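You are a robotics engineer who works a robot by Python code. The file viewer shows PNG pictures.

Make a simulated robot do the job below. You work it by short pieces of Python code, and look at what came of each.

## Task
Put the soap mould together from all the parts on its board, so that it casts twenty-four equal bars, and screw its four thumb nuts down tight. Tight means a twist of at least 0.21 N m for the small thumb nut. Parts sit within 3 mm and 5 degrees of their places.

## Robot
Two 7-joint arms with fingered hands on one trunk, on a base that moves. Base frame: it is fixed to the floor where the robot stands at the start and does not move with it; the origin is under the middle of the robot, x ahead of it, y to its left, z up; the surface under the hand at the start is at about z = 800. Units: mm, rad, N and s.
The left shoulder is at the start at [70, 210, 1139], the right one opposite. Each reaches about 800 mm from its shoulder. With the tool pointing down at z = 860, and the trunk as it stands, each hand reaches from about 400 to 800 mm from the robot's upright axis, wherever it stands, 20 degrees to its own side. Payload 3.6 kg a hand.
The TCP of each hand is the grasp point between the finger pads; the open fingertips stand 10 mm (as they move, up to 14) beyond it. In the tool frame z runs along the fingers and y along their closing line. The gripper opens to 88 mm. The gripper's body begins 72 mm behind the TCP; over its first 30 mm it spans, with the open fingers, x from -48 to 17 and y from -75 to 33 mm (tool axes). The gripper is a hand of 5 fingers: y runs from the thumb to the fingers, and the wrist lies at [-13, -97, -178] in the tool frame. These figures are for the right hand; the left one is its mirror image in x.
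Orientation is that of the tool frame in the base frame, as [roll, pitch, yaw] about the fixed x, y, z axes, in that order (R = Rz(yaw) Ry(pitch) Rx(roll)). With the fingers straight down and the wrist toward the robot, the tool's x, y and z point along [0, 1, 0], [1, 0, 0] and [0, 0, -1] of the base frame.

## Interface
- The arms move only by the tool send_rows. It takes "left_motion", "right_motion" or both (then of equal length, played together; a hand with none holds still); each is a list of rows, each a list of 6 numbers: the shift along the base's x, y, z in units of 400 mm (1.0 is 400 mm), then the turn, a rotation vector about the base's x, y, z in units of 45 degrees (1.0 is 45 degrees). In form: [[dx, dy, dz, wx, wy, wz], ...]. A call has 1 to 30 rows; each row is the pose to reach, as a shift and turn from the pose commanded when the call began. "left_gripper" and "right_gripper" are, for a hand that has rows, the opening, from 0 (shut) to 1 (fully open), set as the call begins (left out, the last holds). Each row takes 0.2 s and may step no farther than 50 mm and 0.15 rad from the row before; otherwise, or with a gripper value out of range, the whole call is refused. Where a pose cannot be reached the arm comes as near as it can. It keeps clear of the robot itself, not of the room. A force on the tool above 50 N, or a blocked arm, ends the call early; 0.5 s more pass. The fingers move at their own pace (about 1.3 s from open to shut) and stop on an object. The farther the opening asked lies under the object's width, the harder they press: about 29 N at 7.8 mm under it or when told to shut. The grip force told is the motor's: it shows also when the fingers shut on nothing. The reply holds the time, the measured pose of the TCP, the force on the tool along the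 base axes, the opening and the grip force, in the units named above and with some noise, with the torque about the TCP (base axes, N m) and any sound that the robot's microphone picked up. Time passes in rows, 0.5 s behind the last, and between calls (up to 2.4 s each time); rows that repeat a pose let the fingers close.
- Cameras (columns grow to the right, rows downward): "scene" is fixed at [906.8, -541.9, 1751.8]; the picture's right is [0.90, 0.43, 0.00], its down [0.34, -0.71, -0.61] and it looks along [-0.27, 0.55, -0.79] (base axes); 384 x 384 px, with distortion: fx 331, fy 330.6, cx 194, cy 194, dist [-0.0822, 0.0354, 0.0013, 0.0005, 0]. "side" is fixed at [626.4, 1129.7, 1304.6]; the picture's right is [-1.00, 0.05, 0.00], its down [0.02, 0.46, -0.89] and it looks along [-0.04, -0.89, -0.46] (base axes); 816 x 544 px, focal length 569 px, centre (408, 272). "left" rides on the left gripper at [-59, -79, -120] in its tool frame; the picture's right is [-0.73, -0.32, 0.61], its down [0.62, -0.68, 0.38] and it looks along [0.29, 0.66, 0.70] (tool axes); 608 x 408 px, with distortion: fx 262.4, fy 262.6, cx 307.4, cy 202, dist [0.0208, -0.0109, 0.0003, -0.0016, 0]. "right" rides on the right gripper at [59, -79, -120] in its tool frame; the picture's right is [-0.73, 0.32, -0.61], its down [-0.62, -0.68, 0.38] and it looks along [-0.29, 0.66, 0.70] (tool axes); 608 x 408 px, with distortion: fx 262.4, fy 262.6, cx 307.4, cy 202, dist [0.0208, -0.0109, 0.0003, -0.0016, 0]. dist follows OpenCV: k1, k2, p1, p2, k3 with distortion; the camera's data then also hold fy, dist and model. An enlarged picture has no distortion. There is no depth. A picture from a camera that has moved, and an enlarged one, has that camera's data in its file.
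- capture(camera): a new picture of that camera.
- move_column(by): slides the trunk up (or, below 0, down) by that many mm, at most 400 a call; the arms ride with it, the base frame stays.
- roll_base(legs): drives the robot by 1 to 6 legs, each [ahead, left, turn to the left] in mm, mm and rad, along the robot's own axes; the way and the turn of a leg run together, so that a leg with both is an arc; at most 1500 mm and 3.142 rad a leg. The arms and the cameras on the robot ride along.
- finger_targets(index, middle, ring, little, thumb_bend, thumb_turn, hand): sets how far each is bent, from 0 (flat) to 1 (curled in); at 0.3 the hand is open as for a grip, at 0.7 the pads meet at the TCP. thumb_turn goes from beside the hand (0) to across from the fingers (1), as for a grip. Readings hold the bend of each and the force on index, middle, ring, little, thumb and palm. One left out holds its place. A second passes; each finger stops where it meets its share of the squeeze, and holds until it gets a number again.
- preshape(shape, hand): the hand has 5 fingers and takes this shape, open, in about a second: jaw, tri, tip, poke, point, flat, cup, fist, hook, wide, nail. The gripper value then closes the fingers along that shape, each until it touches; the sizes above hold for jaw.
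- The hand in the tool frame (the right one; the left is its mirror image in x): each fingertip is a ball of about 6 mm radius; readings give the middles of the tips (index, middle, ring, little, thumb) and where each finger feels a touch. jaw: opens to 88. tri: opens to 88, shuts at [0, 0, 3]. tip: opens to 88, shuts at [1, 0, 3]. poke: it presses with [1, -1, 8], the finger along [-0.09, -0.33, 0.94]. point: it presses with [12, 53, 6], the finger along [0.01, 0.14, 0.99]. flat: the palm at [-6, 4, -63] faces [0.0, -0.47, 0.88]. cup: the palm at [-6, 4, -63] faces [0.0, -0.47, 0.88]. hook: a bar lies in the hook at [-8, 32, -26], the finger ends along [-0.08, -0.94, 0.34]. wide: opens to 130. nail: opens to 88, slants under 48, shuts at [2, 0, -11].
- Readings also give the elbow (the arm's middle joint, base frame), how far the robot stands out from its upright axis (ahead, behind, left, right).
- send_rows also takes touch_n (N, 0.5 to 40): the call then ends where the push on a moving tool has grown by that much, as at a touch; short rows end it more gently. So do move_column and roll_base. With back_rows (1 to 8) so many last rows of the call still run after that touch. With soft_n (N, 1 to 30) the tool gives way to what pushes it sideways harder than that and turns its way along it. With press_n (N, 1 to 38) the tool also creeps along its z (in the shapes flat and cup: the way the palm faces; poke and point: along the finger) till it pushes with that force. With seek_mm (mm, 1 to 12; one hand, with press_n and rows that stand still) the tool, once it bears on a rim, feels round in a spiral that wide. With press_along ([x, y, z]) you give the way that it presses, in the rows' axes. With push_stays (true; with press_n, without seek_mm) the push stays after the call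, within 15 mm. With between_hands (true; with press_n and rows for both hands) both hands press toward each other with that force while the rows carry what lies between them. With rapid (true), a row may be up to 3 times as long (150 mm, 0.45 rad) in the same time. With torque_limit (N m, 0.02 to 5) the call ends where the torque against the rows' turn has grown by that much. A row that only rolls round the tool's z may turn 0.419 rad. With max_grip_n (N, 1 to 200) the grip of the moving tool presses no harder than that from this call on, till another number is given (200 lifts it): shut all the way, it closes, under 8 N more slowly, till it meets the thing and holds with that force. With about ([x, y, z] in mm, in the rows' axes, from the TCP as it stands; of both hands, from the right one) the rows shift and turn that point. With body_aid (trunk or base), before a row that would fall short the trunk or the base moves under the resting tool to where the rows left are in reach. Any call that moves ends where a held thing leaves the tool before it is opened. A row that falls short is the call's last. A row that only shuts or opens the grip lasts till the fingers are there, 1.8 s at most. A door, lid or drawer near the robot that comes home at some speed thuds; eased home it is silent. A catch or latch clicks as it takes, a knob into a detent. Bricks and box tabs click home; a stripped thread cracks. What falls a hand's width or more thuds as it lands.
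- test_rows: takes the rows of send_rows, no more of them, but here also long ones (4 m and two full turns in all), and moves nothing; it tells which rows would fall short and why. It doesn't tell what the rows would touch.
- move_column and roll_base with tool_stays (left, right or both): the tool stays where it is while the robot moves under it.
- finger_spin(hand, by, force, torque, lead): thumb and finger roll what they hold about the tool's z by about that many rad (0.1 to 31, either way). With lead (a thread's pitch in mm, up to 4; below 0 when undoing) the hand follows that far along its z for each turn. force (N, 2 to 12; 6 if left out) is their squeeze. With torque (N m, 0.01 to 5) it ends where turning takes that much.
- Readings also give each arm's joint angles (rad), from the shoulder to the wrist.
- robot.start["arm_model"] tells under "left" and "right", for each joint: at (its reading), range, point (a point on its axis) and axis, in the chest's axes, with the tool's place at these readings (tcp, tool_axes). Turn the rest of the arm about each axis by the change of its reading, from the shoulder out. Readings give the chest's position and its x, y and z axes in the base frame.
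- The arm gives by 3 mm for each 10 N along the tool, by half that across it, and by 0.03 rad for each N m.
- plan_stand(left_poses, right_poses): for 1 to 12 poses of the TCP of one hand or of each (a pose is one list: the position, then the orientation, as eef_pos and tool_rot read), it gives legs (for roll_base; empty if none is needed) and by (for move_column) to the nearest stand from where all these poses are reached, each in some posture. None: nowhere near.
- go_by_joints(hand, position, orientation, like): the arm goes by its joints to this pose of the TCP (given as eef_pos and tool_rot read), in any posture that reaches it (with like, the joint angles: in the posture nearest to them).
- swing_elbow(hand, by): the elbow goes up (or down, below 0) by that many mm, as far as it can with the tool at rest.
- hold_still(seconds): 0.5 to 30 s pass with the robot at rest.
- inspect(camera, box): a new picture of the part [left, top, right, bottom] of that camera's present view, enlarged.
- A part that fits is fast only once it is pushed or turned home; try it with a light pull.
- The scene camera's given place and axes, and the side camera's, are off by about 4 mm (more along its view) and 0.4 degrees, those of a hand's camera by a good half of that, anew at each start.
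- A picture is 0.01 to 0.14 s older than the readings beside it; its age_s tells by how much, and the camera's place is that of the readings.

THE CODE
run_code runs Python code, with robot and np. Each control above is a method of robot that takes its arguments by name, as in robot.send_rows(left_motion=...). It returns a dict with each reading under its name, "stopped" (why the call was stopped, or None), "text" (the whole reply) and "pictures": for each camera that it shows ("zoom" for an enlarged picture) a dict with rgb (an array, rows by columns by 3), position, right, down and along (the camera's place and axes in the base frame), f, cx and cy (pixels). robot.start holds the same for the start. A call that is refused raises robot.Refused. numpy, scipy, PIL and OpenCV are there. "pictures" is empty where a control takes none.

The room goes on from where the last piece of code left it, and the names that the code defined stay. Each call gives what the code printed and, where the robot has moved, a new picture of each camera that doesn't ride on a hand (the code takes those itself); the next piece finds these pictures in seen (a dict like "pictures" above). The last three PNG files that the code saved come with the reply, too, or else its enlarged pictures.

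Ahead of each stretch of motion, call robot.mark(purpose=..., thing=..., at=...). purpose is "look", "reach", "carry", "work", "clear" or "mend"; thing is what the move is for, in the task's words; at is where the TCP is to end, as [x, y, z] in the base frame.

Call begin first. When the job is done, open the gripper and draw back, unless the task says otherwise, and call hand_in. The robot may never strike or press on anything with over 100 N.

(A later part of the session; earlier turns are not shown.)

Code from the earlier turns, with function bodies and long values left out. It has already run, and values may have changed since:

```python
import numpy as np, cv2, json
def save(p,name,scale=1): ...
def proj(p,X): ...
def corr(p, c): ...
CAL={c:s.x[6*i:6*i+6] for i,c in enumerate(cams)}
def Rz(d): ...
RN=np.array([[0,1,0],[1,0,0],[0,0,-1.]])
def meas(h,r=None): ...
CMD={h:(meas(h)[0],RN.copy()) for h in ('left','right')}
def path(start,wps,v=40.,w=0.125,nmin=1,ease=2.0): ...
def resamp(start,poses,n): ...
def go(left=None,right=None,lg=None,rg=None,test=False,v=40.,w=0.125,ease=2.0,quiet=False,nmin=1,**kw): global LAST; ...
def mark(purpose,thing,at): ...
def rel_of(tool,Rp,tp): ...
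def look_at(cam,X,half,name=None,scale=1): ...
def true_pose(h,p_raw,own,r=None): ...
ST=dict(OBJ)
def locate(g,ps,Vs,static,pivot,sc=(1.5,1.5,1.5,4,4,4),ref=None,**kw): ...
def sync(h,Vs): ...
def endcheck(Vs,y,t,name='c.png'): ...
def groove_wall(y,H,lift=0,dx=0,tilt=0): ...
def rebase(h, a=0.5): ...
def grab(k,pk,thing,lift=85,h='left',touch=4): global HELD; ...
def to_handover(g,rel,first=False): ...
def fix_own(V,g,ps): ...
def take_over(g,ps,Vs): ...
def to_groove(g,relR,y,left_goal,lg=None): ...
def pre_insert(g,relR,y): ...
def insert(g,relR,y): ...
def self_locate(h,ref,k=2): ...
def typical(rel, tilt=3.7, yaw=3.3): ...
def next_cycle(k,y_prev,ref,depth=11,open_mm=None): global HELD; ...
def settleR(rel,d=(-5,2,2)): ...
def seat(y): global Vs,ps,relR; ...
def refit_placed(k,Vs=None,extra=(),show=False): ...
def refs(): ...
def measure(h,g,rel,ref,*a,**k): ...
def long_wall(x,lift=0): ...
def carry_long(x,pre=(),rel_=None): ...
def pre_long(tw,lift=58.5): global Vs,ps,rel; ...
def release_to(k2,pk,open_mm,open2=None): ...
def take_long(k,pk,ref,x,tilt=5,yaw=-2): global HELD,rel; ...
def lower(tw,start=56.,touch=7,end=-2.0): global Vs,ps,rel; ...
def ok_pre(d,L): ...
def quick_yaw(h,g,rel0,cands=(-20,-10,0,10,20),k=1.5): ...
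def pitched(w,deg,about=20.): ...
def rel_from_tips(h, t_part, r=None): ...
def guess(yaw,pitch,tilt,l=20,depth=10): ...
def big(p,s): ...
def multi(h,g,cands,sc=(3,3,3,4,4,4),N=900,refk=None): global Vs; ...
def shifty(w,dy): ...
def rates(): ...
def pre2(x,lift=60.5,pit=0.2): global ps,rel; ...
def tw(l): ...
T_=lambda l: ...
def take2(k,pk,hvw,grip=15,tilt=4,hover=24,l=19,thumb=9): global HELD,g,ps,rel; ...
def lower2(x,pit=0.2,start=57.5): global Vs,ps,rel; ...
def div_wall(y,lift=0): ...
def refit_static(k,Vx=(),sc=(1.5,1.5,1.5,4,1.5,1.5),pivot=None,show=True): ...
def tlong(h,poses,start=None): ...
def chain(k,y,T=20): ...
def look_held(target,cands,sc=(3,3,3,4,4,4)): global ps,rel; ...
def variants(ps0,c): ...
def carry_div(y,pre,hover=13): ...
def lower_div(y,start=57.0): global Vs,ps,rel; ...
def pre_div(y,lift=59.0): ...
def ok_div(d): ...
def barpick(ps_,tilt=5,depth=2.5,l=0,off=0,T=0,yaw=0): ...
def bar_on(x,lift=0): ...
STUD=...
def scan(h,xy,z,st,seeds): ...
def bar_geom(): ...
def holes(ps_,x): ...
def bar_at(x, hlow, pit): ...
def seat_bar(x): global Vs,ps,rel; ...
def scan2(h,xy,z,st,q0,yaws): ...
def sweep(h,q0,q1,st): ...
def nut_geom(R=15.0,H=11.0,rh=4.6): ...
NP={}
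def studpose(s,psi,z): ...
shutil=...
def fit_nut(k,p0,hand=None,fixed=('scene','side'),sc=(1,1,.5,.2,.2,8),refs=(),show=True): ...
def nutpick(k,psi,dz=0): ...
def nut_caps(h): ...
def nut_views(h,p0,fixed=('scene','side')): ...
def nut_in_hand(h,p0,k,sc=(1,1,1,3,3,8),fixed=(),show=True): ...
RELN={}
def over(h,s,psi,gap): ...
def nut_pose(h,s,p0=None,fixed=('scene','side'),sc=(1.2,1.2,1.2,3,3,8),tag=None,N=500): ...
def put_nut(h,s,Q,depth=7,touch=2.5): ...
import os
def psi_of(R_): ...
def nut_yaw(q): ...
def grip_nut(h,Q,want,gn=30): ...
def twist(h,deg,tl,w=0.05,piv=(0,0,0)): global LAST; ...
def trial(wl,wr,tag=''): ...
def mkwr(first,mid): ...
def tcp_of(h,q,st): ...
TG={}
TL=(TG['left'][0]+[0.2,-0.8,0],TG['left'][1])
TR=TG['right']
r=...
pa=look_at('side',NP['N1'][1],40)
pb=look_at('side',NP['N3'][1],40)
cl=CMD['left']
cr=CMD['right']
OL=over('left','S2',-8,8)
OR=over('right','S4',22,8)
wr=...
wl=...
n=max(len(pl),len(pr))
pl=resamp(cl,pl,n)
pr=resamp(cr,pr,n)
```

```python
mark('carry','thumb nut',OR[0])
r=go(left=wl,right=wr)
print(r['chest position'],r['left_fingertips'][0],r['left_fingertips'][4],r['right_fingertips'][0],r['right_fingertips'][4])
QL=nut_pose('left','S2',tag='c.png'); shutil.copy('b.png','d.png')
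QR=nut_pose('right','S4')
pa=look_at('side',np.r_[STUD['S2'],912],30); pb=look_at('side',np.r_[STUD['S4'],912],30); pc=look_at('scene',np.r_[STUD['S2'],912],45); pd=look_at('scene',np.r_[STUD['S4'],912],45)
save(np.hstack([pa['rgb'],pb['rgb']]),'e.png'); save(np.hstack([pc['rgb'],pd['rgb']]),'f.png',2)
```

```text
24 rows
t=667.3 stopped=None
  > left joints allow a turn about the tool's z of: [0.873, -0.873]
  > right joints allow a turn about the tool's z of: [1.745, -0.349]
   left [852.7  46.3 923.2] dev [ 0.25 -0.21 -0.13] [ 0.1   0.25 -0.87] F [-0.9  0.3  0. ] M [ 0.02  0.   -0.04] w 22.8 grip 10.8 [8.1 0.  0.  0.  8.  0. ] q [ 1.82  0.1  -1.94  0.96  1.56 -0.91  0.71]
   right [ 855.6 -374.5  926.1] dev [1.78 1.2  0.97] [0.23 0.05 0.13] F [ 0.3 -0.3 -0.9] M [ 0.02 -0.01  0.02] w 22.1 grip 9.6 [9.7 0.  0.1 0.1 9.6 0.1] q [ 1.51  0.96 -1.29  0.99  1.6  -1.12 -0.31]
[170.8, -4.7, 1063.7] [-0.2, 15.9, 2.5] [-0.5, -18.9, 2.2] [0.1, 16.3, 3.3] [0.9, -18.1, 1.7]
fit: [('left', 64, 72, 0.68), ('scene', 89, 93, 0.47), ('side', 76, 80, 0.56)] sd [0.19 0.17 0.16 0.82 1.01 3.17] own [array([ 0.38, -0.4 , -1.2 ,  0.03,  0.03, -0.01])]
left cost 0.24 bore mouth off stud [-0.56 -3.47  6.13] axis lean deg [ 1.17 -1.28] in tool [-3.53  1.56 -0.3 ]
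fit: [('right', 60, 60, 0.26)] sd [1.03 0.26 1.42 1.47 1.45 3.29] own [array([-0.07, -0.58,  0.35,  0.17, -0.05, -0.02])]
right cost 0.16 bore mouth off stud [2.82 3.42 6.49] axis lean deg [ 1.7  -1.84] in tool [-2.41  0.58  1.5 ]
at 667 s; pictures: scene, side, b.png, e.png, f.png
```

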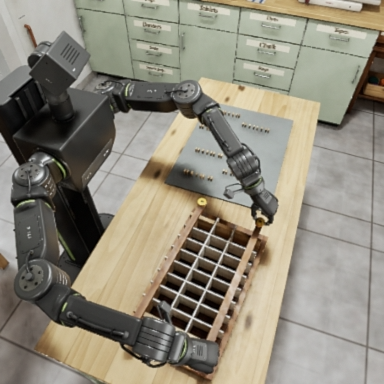

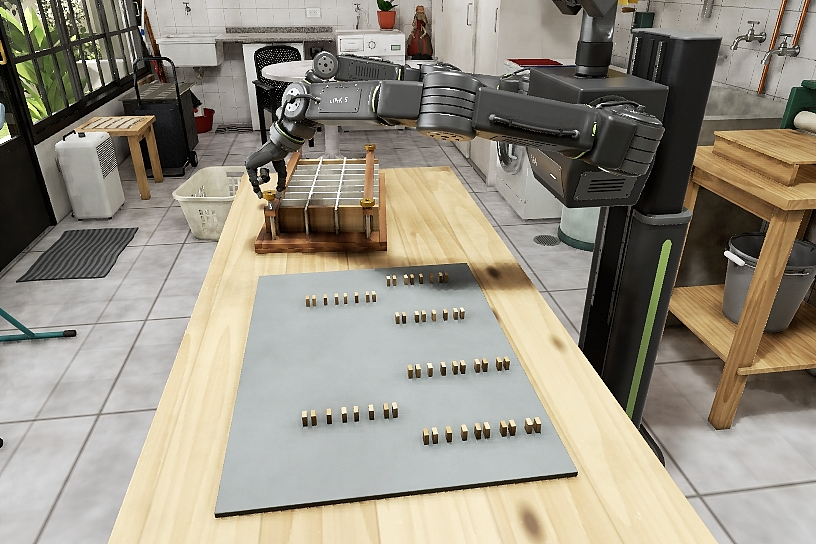

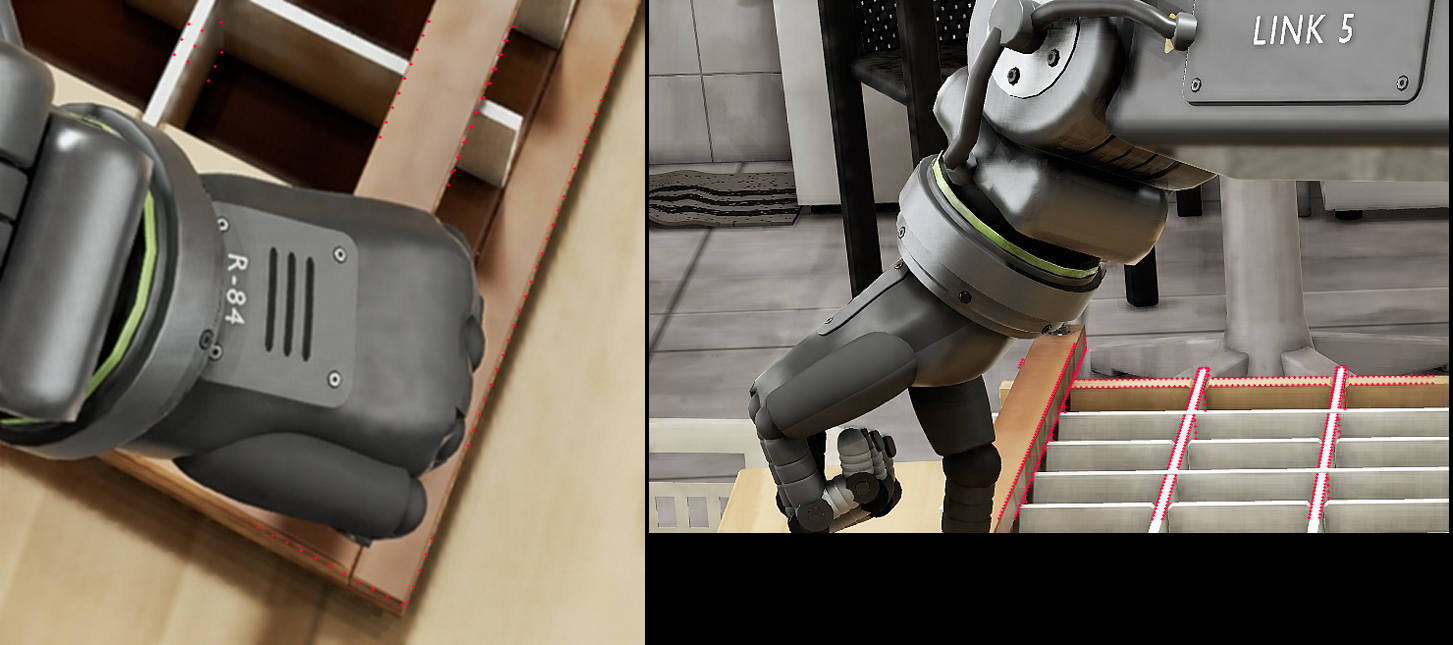

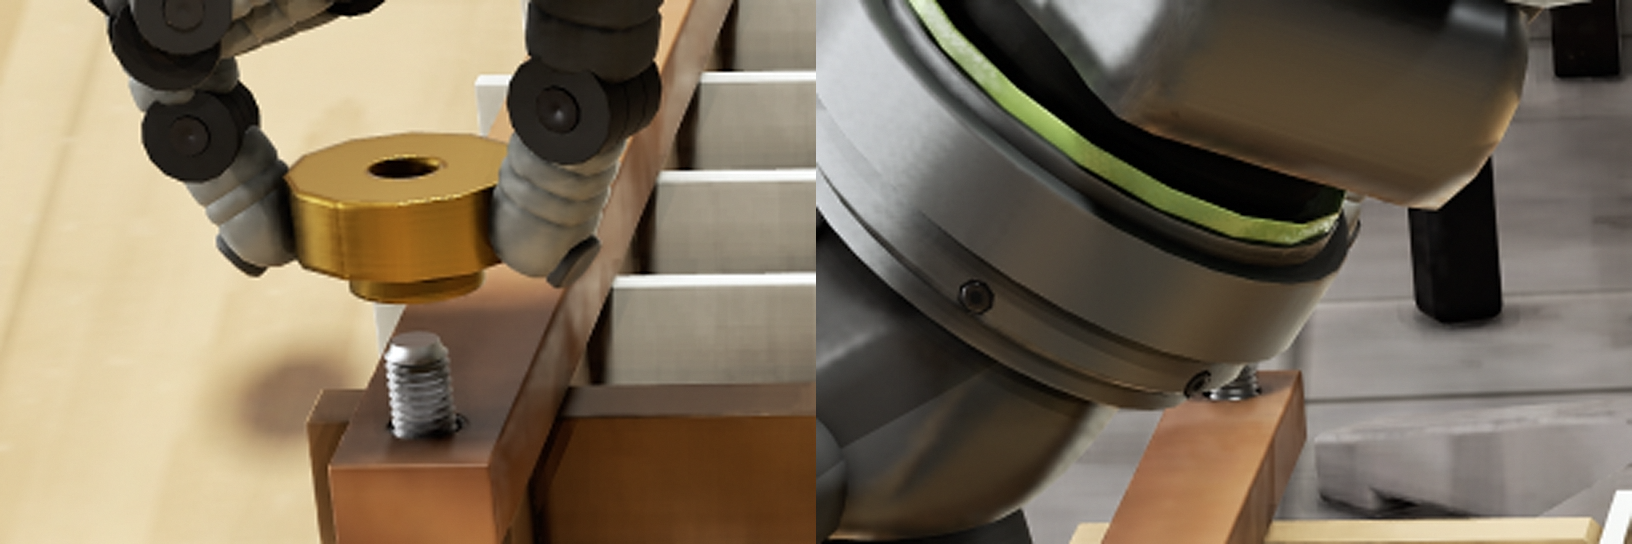

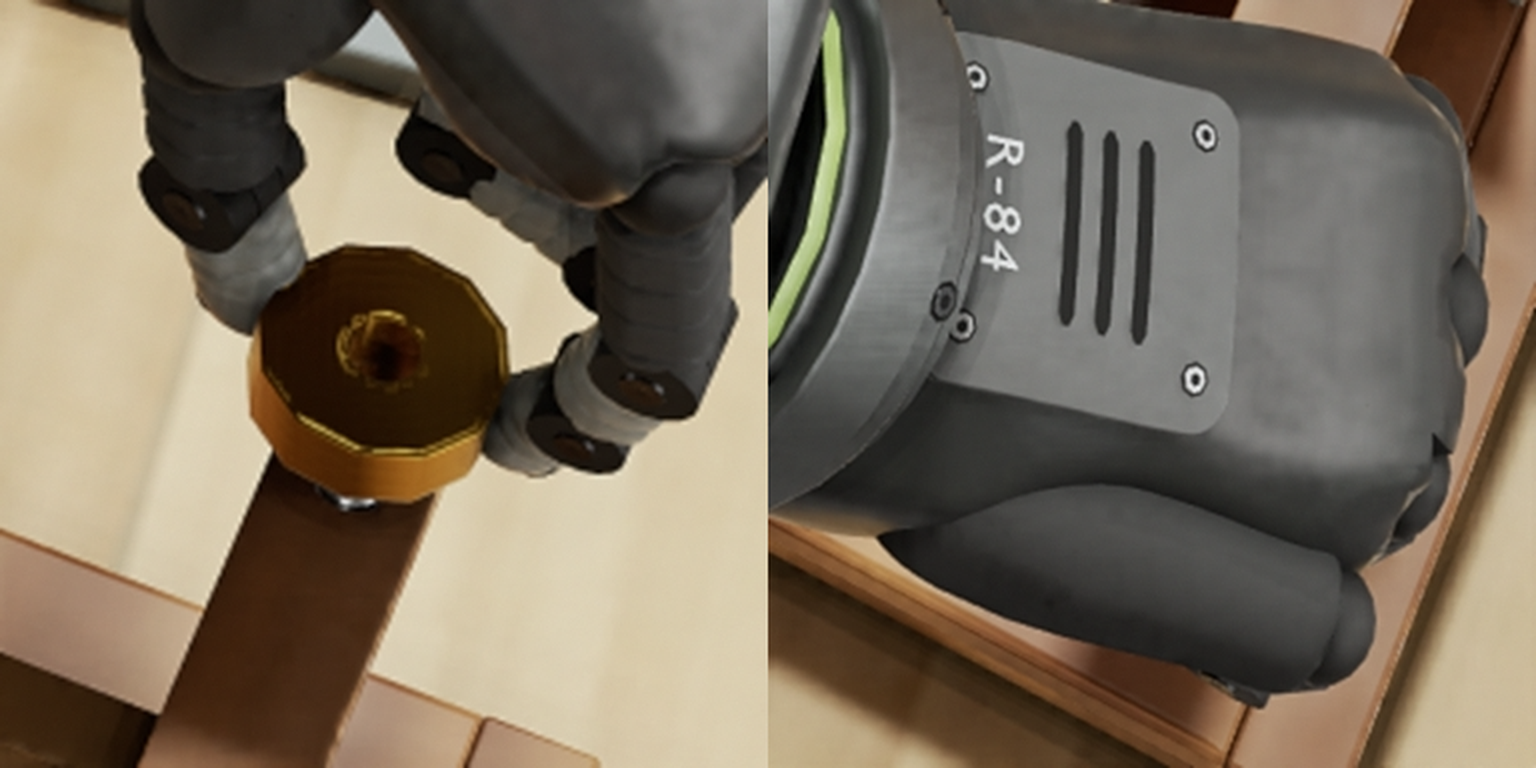

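```python
for i in range(2):
    q,rl,V=nut_in_hand('right',QR[0],'N3',sc=(2,2,2,3,3,8))
shutil.copy('a.png','c.png')
q,rl,V=nut_in_hand('left',QL[0],'N1',sc=(2,2,2,3,3,8)); shutil.copy('a.png','d.png')
QR=nut_pose('right','S4',QR[0],fixed=())
```

```text
fit: [('right', 57, 57, 0.45)] sd [1.21 0.87 1.45 1.22 1.29 2.69] own [array([ 0., -0., -0., -0.,  0., -0.])]
right cost 0.11 world [ 857.23 -376.51  924.32] [ 1.85  1.46 -4.08] in tool [-2.49  0.76  1.77]
fit: [('right', 58, 58, 0.43)] sd [1.19 0.87 1.43 1.22 1.28 2.71] own [array([ 0.  , -0.  , -0.01,  0.  ,  0.  , -0.  ])]
right cost 0.11 world [ 856.9  -376.43  924.84] [ 1.63  1.7  -4.54] in tool [-2.29  0.48  1.26]
fit: [('left', 67, 68, 0.28)] sd [1.02 0.88 1.15 1.19 1.28 2.33] own [array([ 0.,  0., -0., -0.,  0., -0.])]
left cost 0.14 world [853.72  42.67 923.52] [ 0.01 -2.27 81.8 ] in tool [-3.42  1.57 -0.33]
fit: [('right', 59, 59, 0.25)] sd [1.04 0.24 1.4  1.47 1.46 3.28] own [array([-0.07, -0.57,  0.35,  0.18, -0.05, -0.02])]
right cost 0.13 bore mouth off stud [2.96 3.43 6.33] axis lean deg [ 1.61 -1.92] in tool [-2.47  0.68  1.65]
at 667 s; pictures: c.png, d.png, a.png
```

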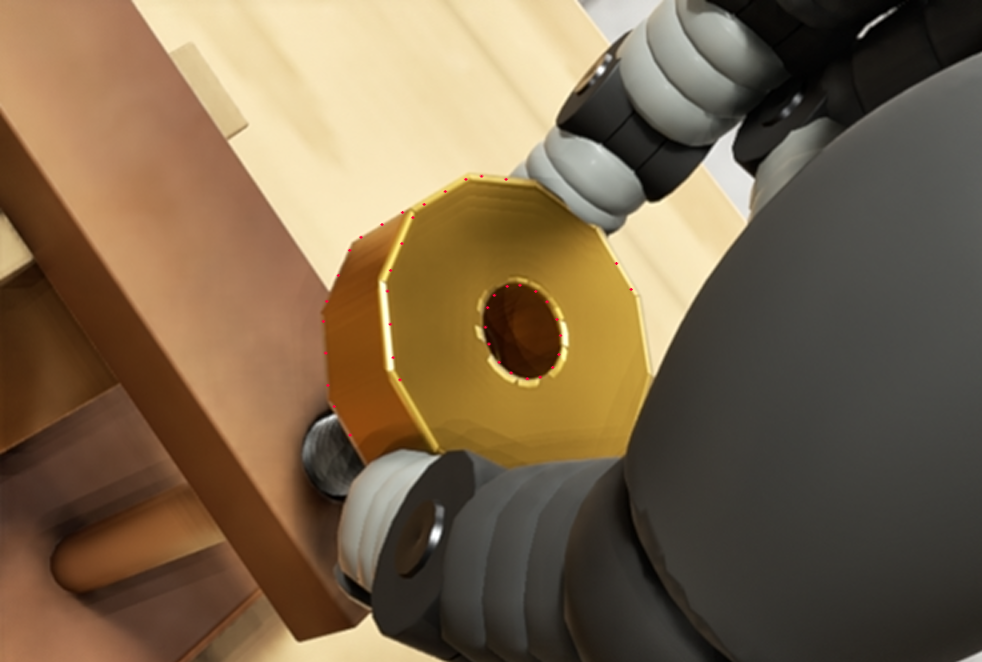

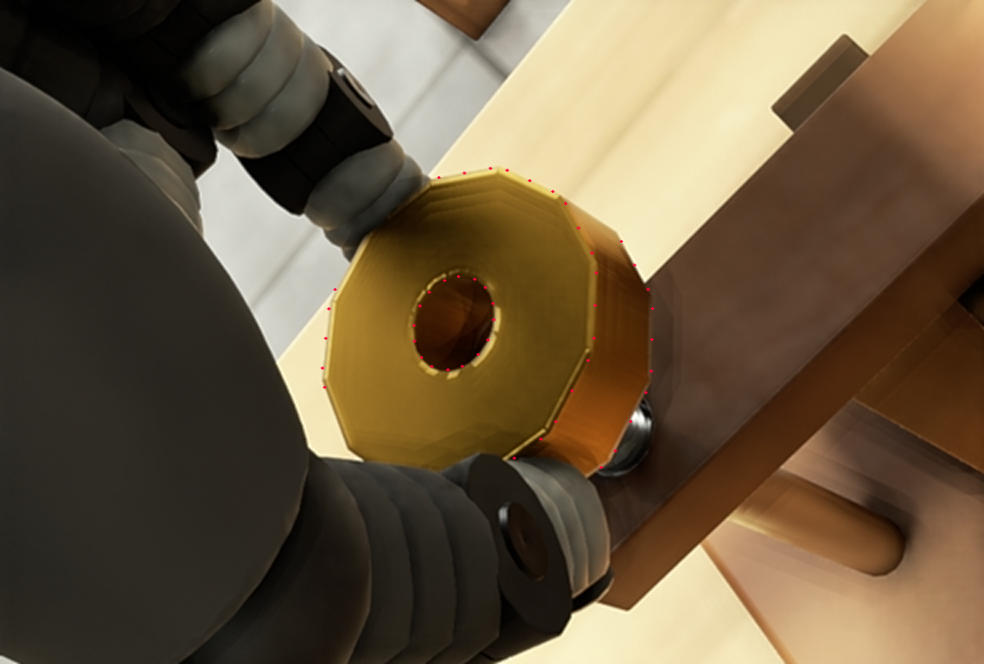

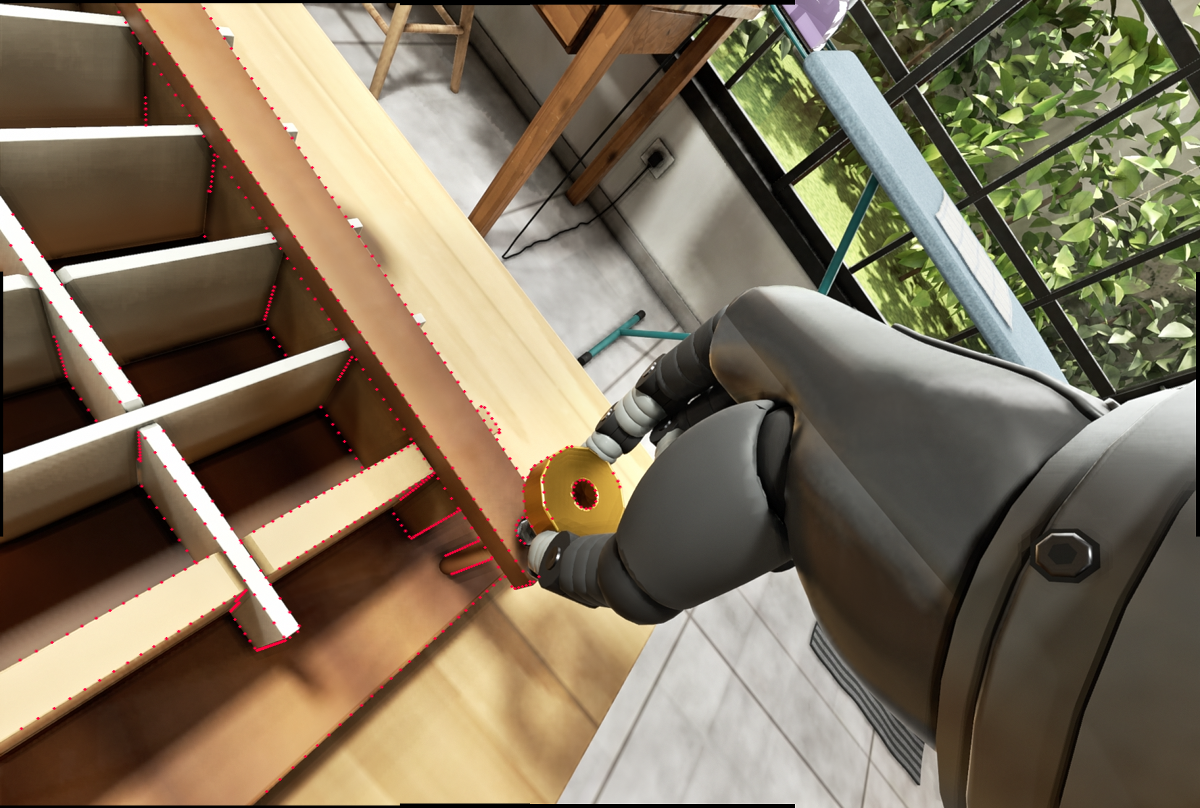

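```python
print(CAL)
pc=robot.capture(camera='right')['pictures']['right']
m=meas('right'); print(m[1].T@(np.array(pc['position'])-m[0]), m[1].T@np.array(pc['along']), m[1].T@np.array(pc['down']))
print(proj(corr(pc,CAL['right']),QR[0][1]))
```

```text
{'scene': array([-1.51,  3.19, -0.74,  0.66,  0.42, -0.11]), 'side': array([-0.24,  1.68, -1.65, -0.2 , -0.11, -0.16]), 'left': array([ 0.13,  1.51,  0.12, -0.07, -0.25, -0.05]), 'right': array([ 1.8 , -0.03,  2.59, -0.22,  0.01,  0.07])}
[  57.63  -80.75 -118.92] [-0.29  0.66  0.7 ] [-0.62 -0.68  0.38]
[[297.83 247.38]]
at 667 s; pictures: none, as the robot has not moved
```

```python
SON={'left':'S2','right':'S4'}
r=put_nut('left','S2',QL,depth=8.0,touch=2.5)
QL2=nut_pose('left','S2',(QL[0][0],np.r_[STUD['S2'],meas('left')[0][2]+1]),sc=(2,2,3,3,3,8))
pa=look_at('side',np.r_[STUD['S2'],905],30); pb=look_at('side',np.r_[STUD['S4'],912],30); save(np.hstack([pa['rgb'],pb['rgb']]),'e.png')
os.remove('b.png')
```

```text
10 rows
t=669.7 stopped=stopped in row 9 (left hand): the force on the tool changed by as much as was asked; the commanded pose now lies on the row's line, as far along as the tool got
  > left joints allow a turn about the tool's z of: [0.873, -0.873]
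  > stopped in row 9 (left hand): the force on the tool changed by as much as was asked; the commanded pose now lies on the row's line, as far along as the tool got
   left [853.4  48.4 915.7] dev [ 0.39 -1.58  6.5 ] [ 0.1   0.25 -0.87] F [-1.6  2.   1.3] M [0.   0.   0.01] w 19.6 grip 10.1 [6.8 0.  0.  0.  7.9 0. ] q [ 1.81  0.09 -1.97  0.96  1.58 -0.89  0.71]
fit: [('left', 69, 71, 0.3), ('scene', 84, 93, 0.63), ('side', 46, 73, 0.53)] sd [0.19 0.16 0.21 0.99 1.39 2.53] own [array([-0.66,  0.08, -0.33,  0.03, -0.06, -0.02])]
left cost 0.36 bore mouth off stud [ 0.15 -0.3  -4.05] axis lean deg [ -1.27 -23.59] in tool [-9.82  1.03  3.68]
at 670 s; pictures: scene, side, a.png, e.png
```

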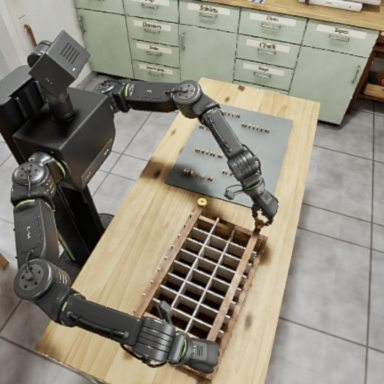

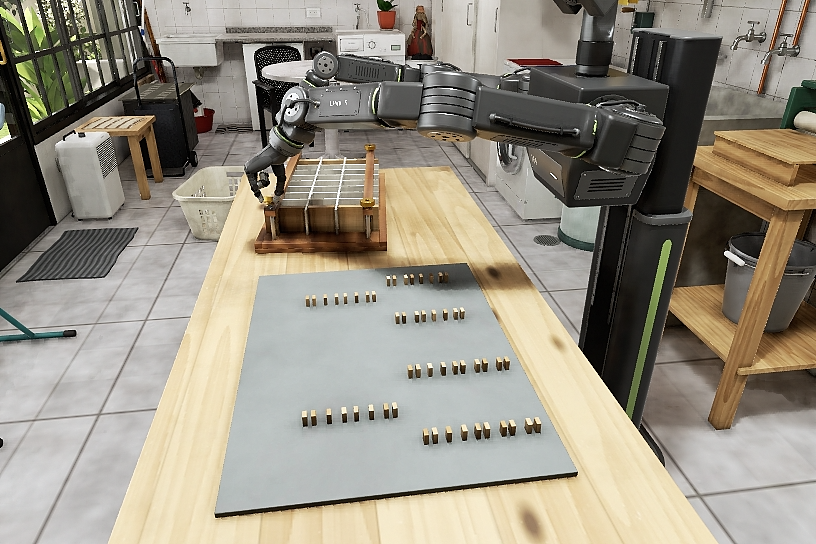

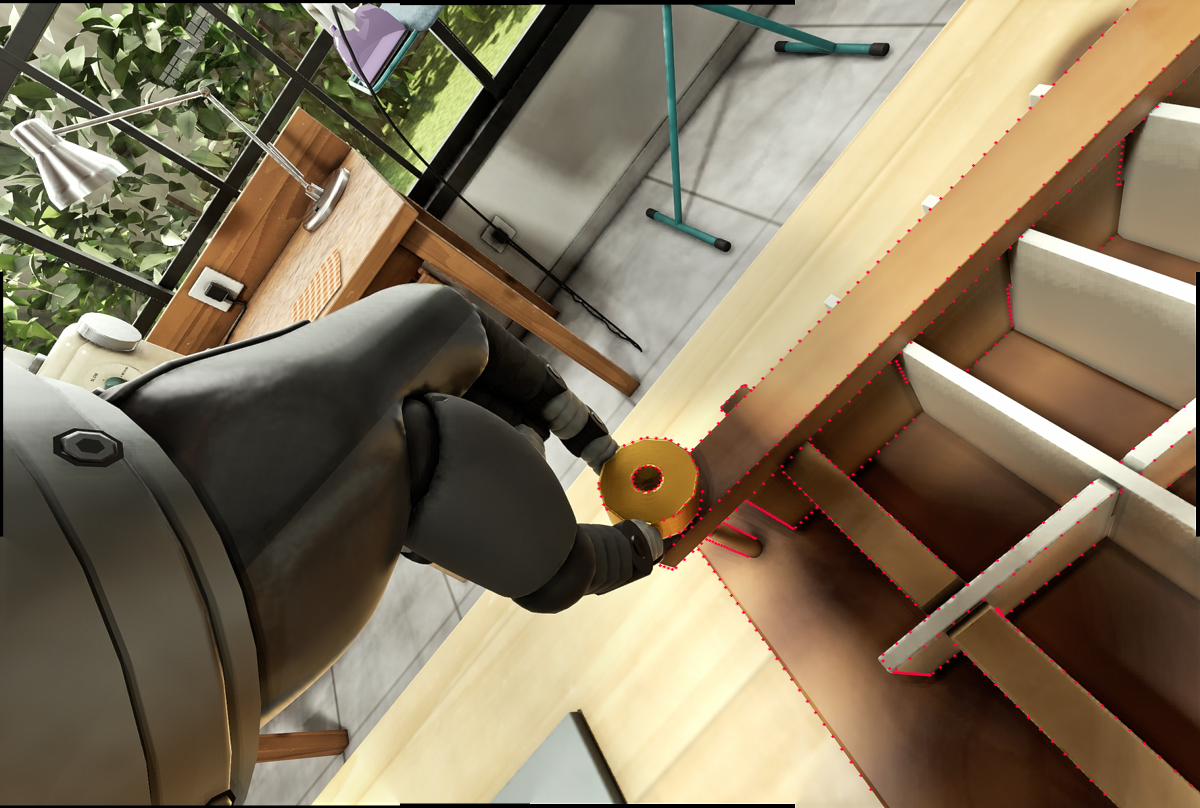

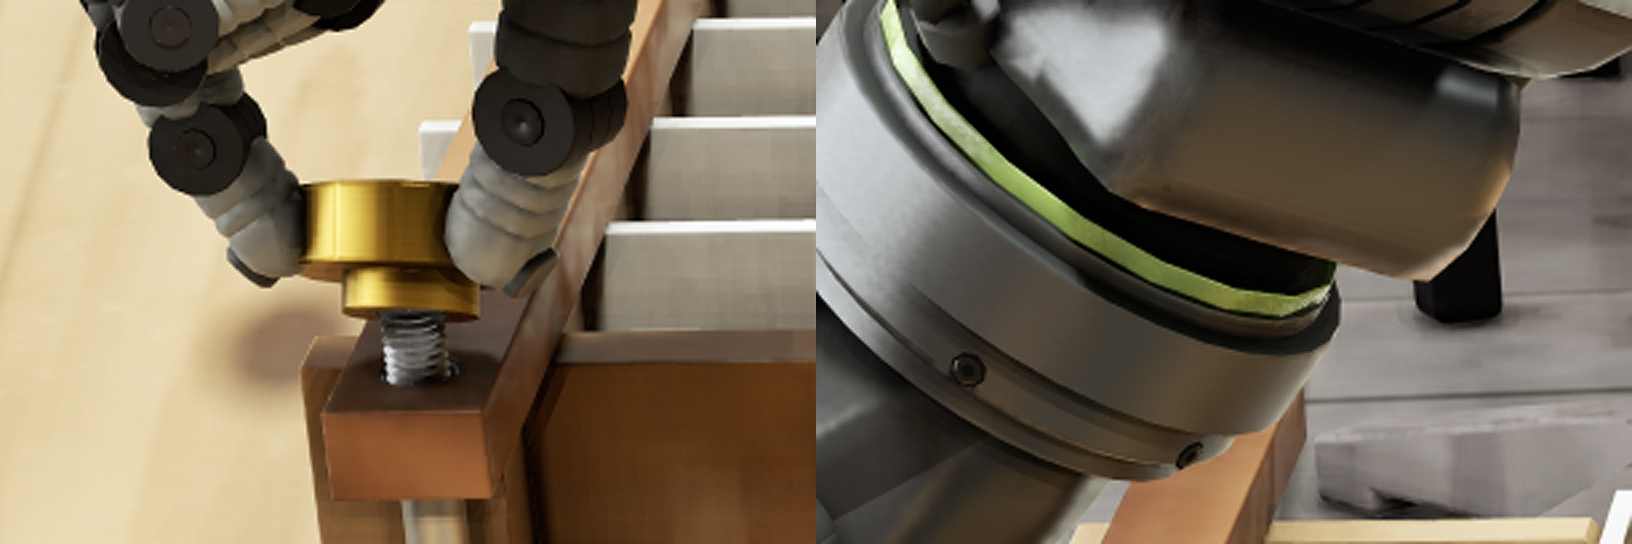

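```python
q=QR[0]; bot=q[1]-15*q[0][:,2]; dv=np.r_[STUD['S4'],903.1]-bot; c0=CMD['right']; print(dv)
cl=CMD['left']
mark('mend','thumb nut',cl[0])
r=go(left=[cl],right=[(c0[0]+[dv[0]+0.4,dv[1]+0.2,dv[2]+3.0],c0[1],2.)],lg=0.40,ease=0,nmin=3)
print(r['right_fingertips'][0],r['right_fingertips'][4],r['left_fingertips'][0],r['left_fingertips'][4])
pa=look_at('side',np.r_[STUD['S2'],905],30); pb=look_at('scene',np.r_[STUD['S2'],905],45); 
QR=nut_pose('right','S4',(q[0],q[1]+[dv[0],dv[1],dv[2]+3]),fixed=())
pc=look_at('right',np.r_[STUD['S4'],912],30); save(pc,'f.png',1.5)
save(pa,'e.png')
```

```text
[-2.96 -3.43 -6.33]
3 rows
t=670.9 stopped=None
  > left joints allow a turn about the tool's z of: [0.873, -0.873]
  > right joints allow a turn about the tool's z of: [1.745, -0.349]
   left [855.2  47.9 914.7] dev [ 1.8 -0.5 -1. ] [0. 0. 0.] F [ 0.3 -0.7  0.2] M [-0.03  0.    0.  ] w 36.3 grip 0.1 [0.  0.  0.  0.  0.  0.1] q [ 1.81  0.09 -1.97  0.96  1.58 -0.89  0.71]
   right [ 852.2 -379.6  921.4] dev [ 0.94 -0.68 -0.39] [0.33 0.1  0.13] F [ 0.2 -0.4 -1.4] M [-0.01 -0.02 -0.02] w 21.1 grip 9.9 [8.5 0.1 0.  0.1 8.5 0.1] q [ 1.5   0.98 -1.29  1.    1.61 -1.11 -0.31]
[-0.3, 15.7, 3.6] [-0.5, -16.7, 3.0] [0.0, 22.9, 2.6] [0.9, -24.3, 2.5]
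fit: [('right', 63, 63, 0.34)] sd [1.07 0.23 1.4  1.48 1.5  3.35] own [array([ 0.24,  0.12, -0.3 ,  0.08, -0.04, -0.03])]
right cost 0.10 bore mouth off stud [-0.7  -0.3   2.65] axis lean deg [ 1.78 -1.39] in tool [-0.36  2.03  0.98]
at 671 s; pictures: scene, side, a.png, f.png, e.png
```

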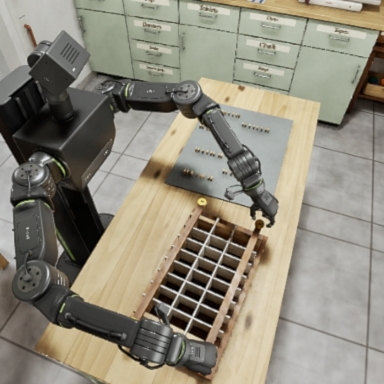

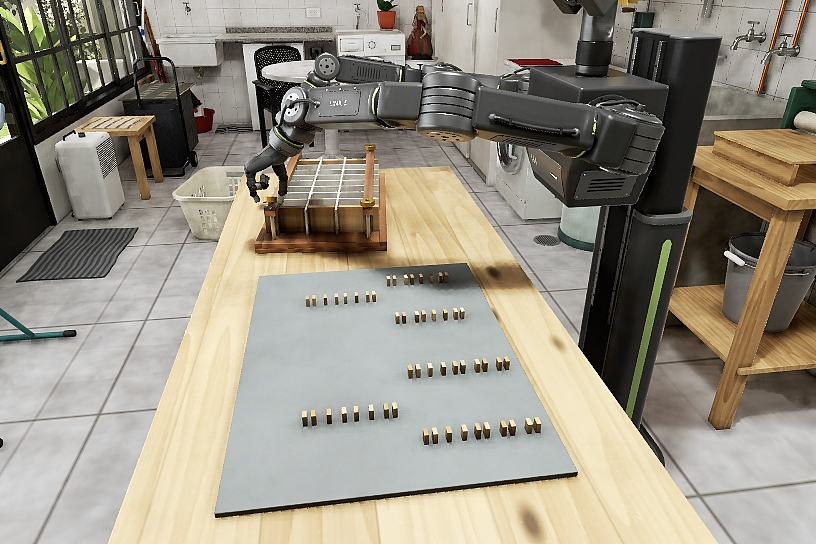

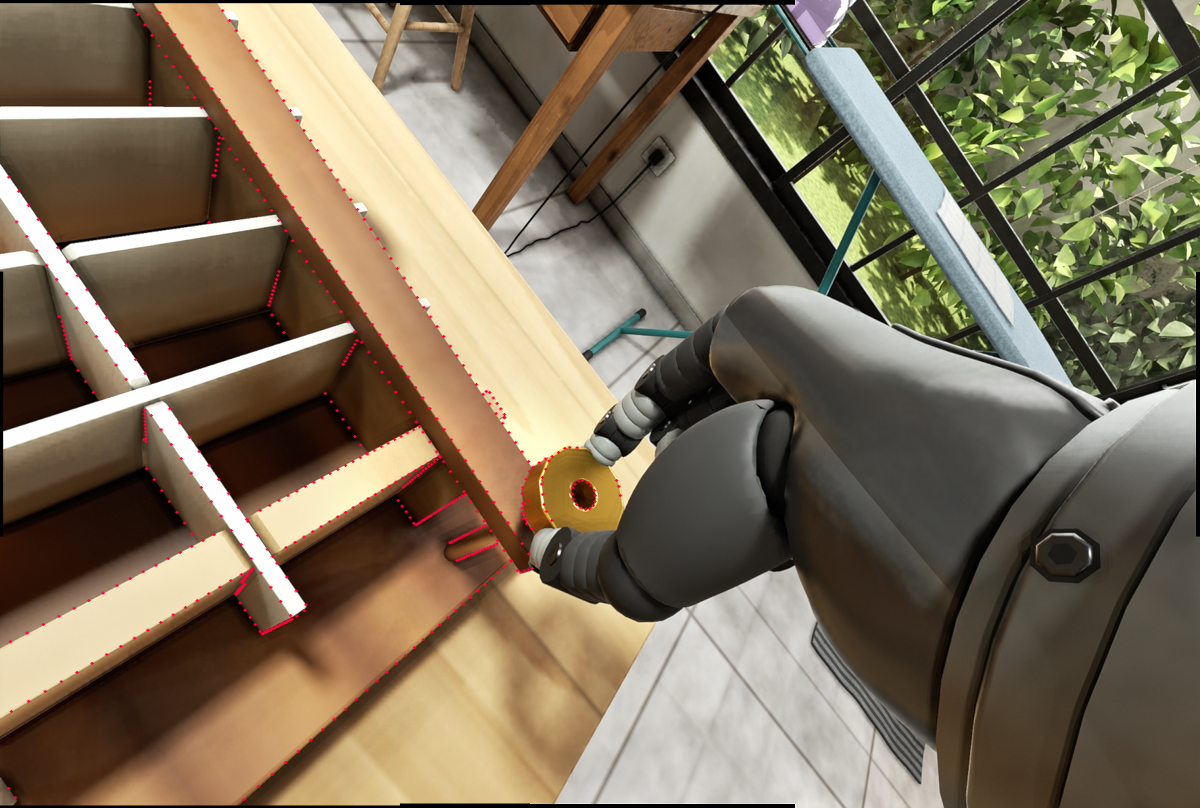

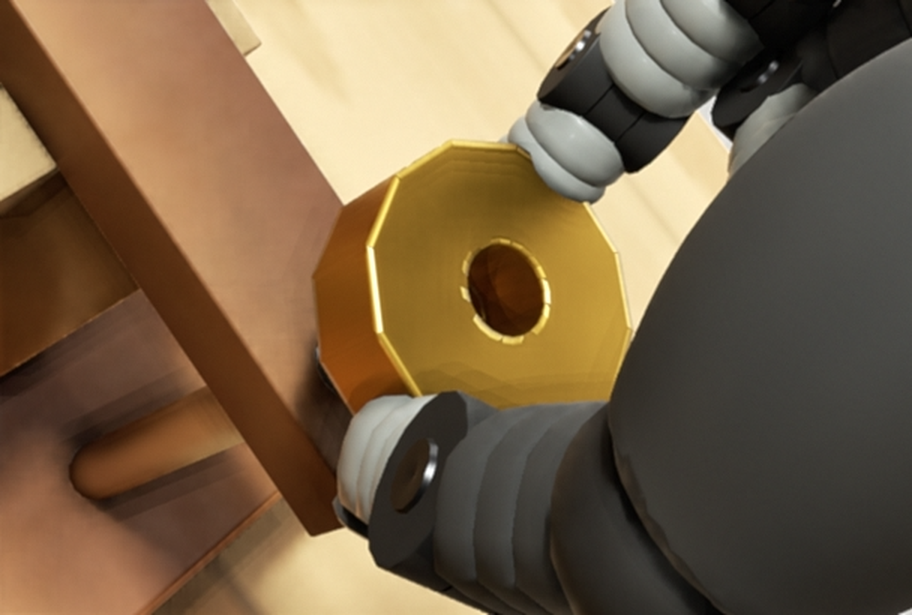

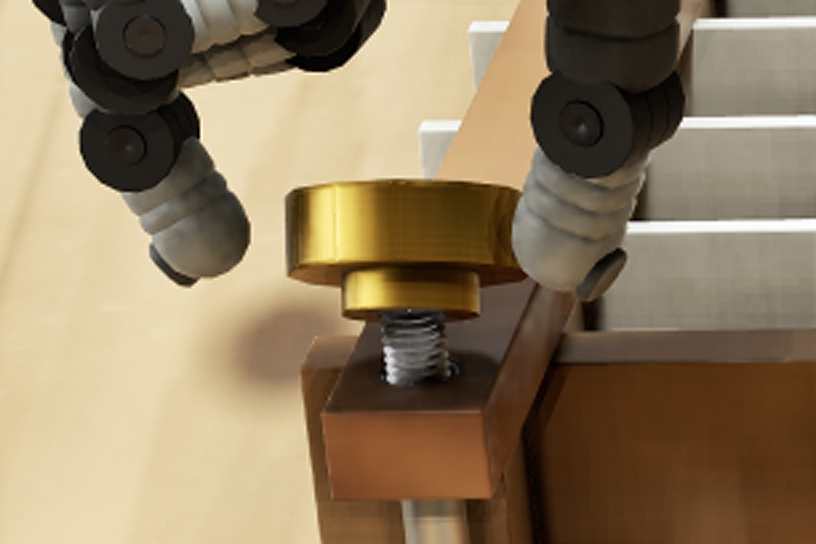

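```python
c0=CMD['right']; a=(c0[0]+[0.8,0.3,-0.6],c0[1]); b=(c0[0]+[0.8,0.3,-2.65-8.3],c0[1])
mark('carry','thumb nut',b[0])
r=go(right=[a+(2.,),b+(1.6,)],ease=0,touch_n=2.5)
print(r['right_fingertips'][0],r['right_fingertips'][4])
QR2=nut_pose('right','S4',(QR[0][0],np.r_[STUD['S4'],meas('right')[0][2]+0.5]),fixed=(),sc=(2,2,3,5,5,8))
pc=look_at('right',np.r_[STUD['S4'],905],30); save(pc,'f.png',1.5)
```

```text
8 rows
t=672.8 stopped=stopped in row 7 (right hand): the force on the tool changed by as much as was asked; the commanded pose now lies on the row's line, as far along as the tool got
  > right joints allow a turn about the tool's z of: [1.745, -0.349]
  > stopped in row 7 (right hand): the force on the tool changed by as much as was asked; the commanded pose now lies on the row's line, as far along as the tool got
   right [ 852.2 -379.2  915.7] dev [ 0.14 -0.58  4.86] [ 0.27 -0.05  0.13] F [-0.3 -0.1  1.7] M [ 0.02  0.01 -0.01] w 21.2 grip 9.9 [8.6 0.  0.1 0.  8.3 0.1] q [ 1.49  0.98 -1.28  1.    1.61 -1.1  -0.32]
[1.2, 14.3, 3.0] [0.3, -15.9, 2.2]
fit: [('right', 58, 62, 0.29)] sd [1.07 0.26 1.47 1.63 1.69 3.58] own [array([ 0.29, -0.43, -0.5 ,  0.1 , -0.01,  0.03])]
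right cost 0.10 bore mouth off stud [-0.31 -0.36 -1.37] axis lean deg [-2.15  0.06] in tool [-0.52  1.11 -0.28]
at 673 s; pictures: scene, side, a.png, f.png
```

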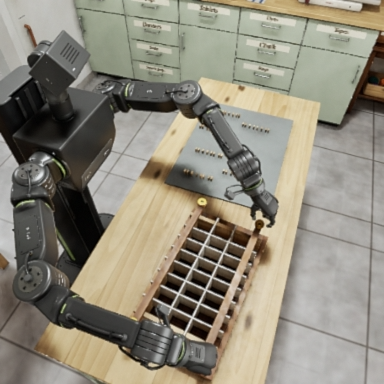

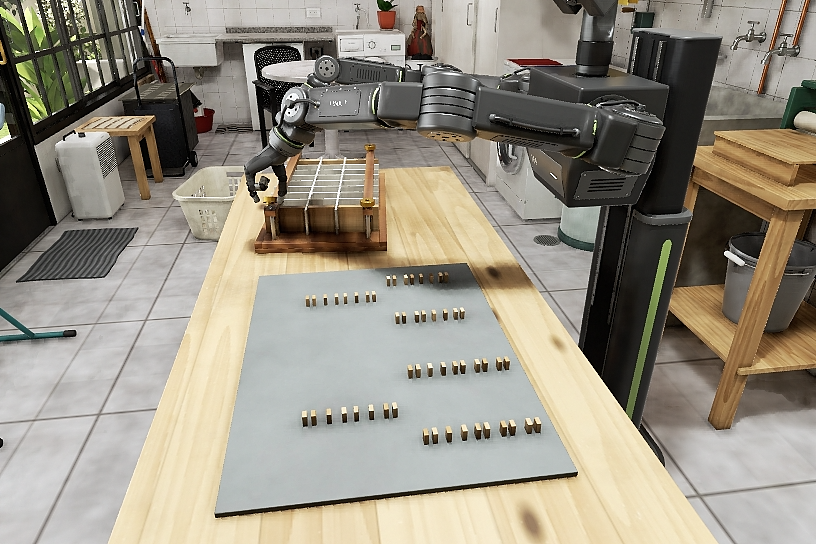

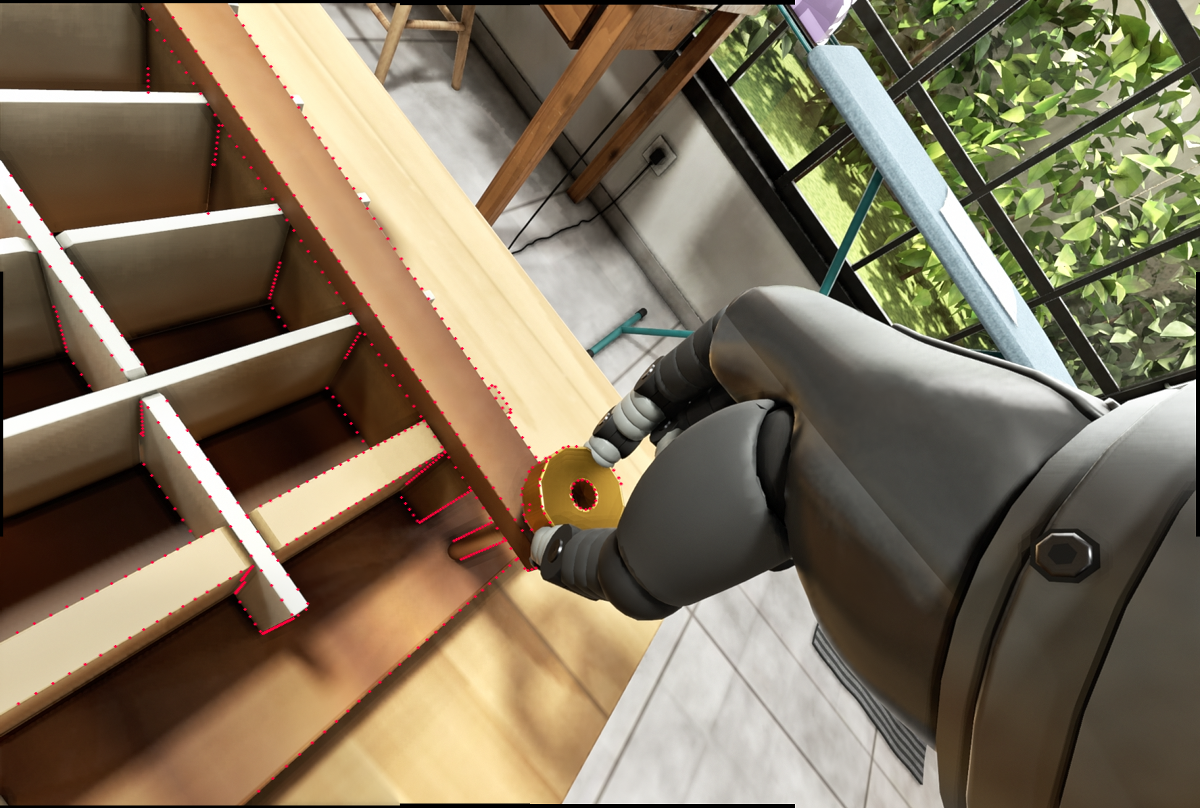

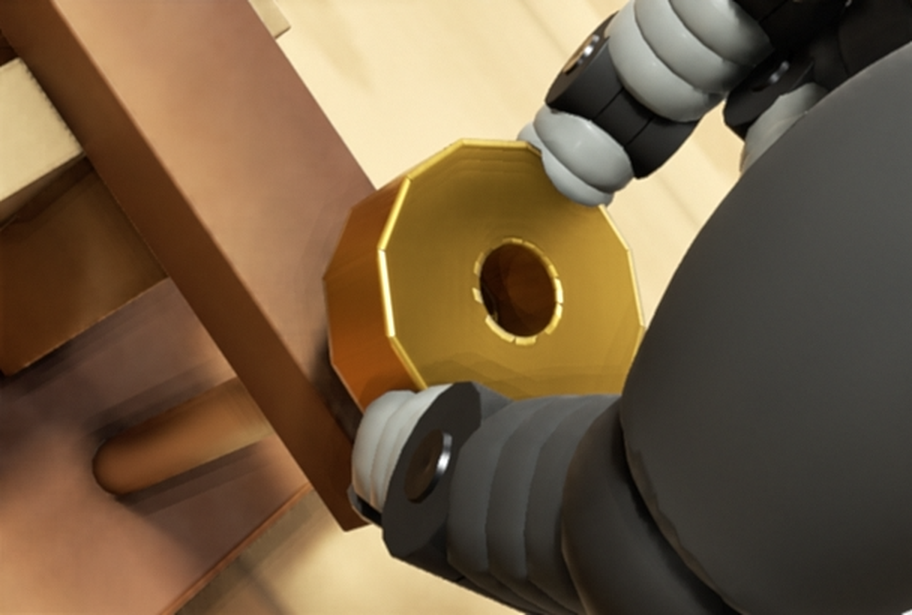

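```python
c0=CMD['right']; Rr=Rz(22)@RN
mark('carry','thumb nut',c0[0]+[1.6,0.2,-8])
r=go(right=[(c0[0]+[0.3,0,1.8],Rr,1.8),(c0[0]+[1.6,0.2,1.5],Rr,1.4)],ease=0)
Qt=nut_pose('right','S4',(QR[0][0],QR2[0][1]+[1.5,0,1.5]),fixed=(),sc=(2,2,3,5,5,8))
print(r['right_fingertips'][0],r['right_fingertips'][4])
```

```text
3 rows
t=673.7 stopped=None
  > right joints allow a turn about the tool's z of: [1.745, -0.349]
   right [ 856.1 -377.9  918.1] dev [2.3 1.1 0.9] [0.33 0.1  0.13] F [-0.1 -0.2 -0.5] M [ 0.03  0.03 -0.02] w 20.8 grip 9.2 [8.2 0.  0.  0.  8.2 0. ] q [ 1.49  0.96 -1.28  0.98  1.61 -1.11 -0.33]
fit: [('right', 56, 56, 0.22)] sd [1.12 0.25 1.5  1.68 1.69 3.34] own [array([ 0.5 ,  0.2 , -0.36,  0.09, -0.02, -0.03])]
right cost 0.10 bore mouth off stud [ 1.54  0.27 -0.64] axis lean deg [ 1.36 -1.57] in tool [-0.53 -0.07  1.16]
[1.2, 14.3, 3.0] [0.3, -15.9, 2.2]
at 674 s; pictures: scene, side, a.png
```

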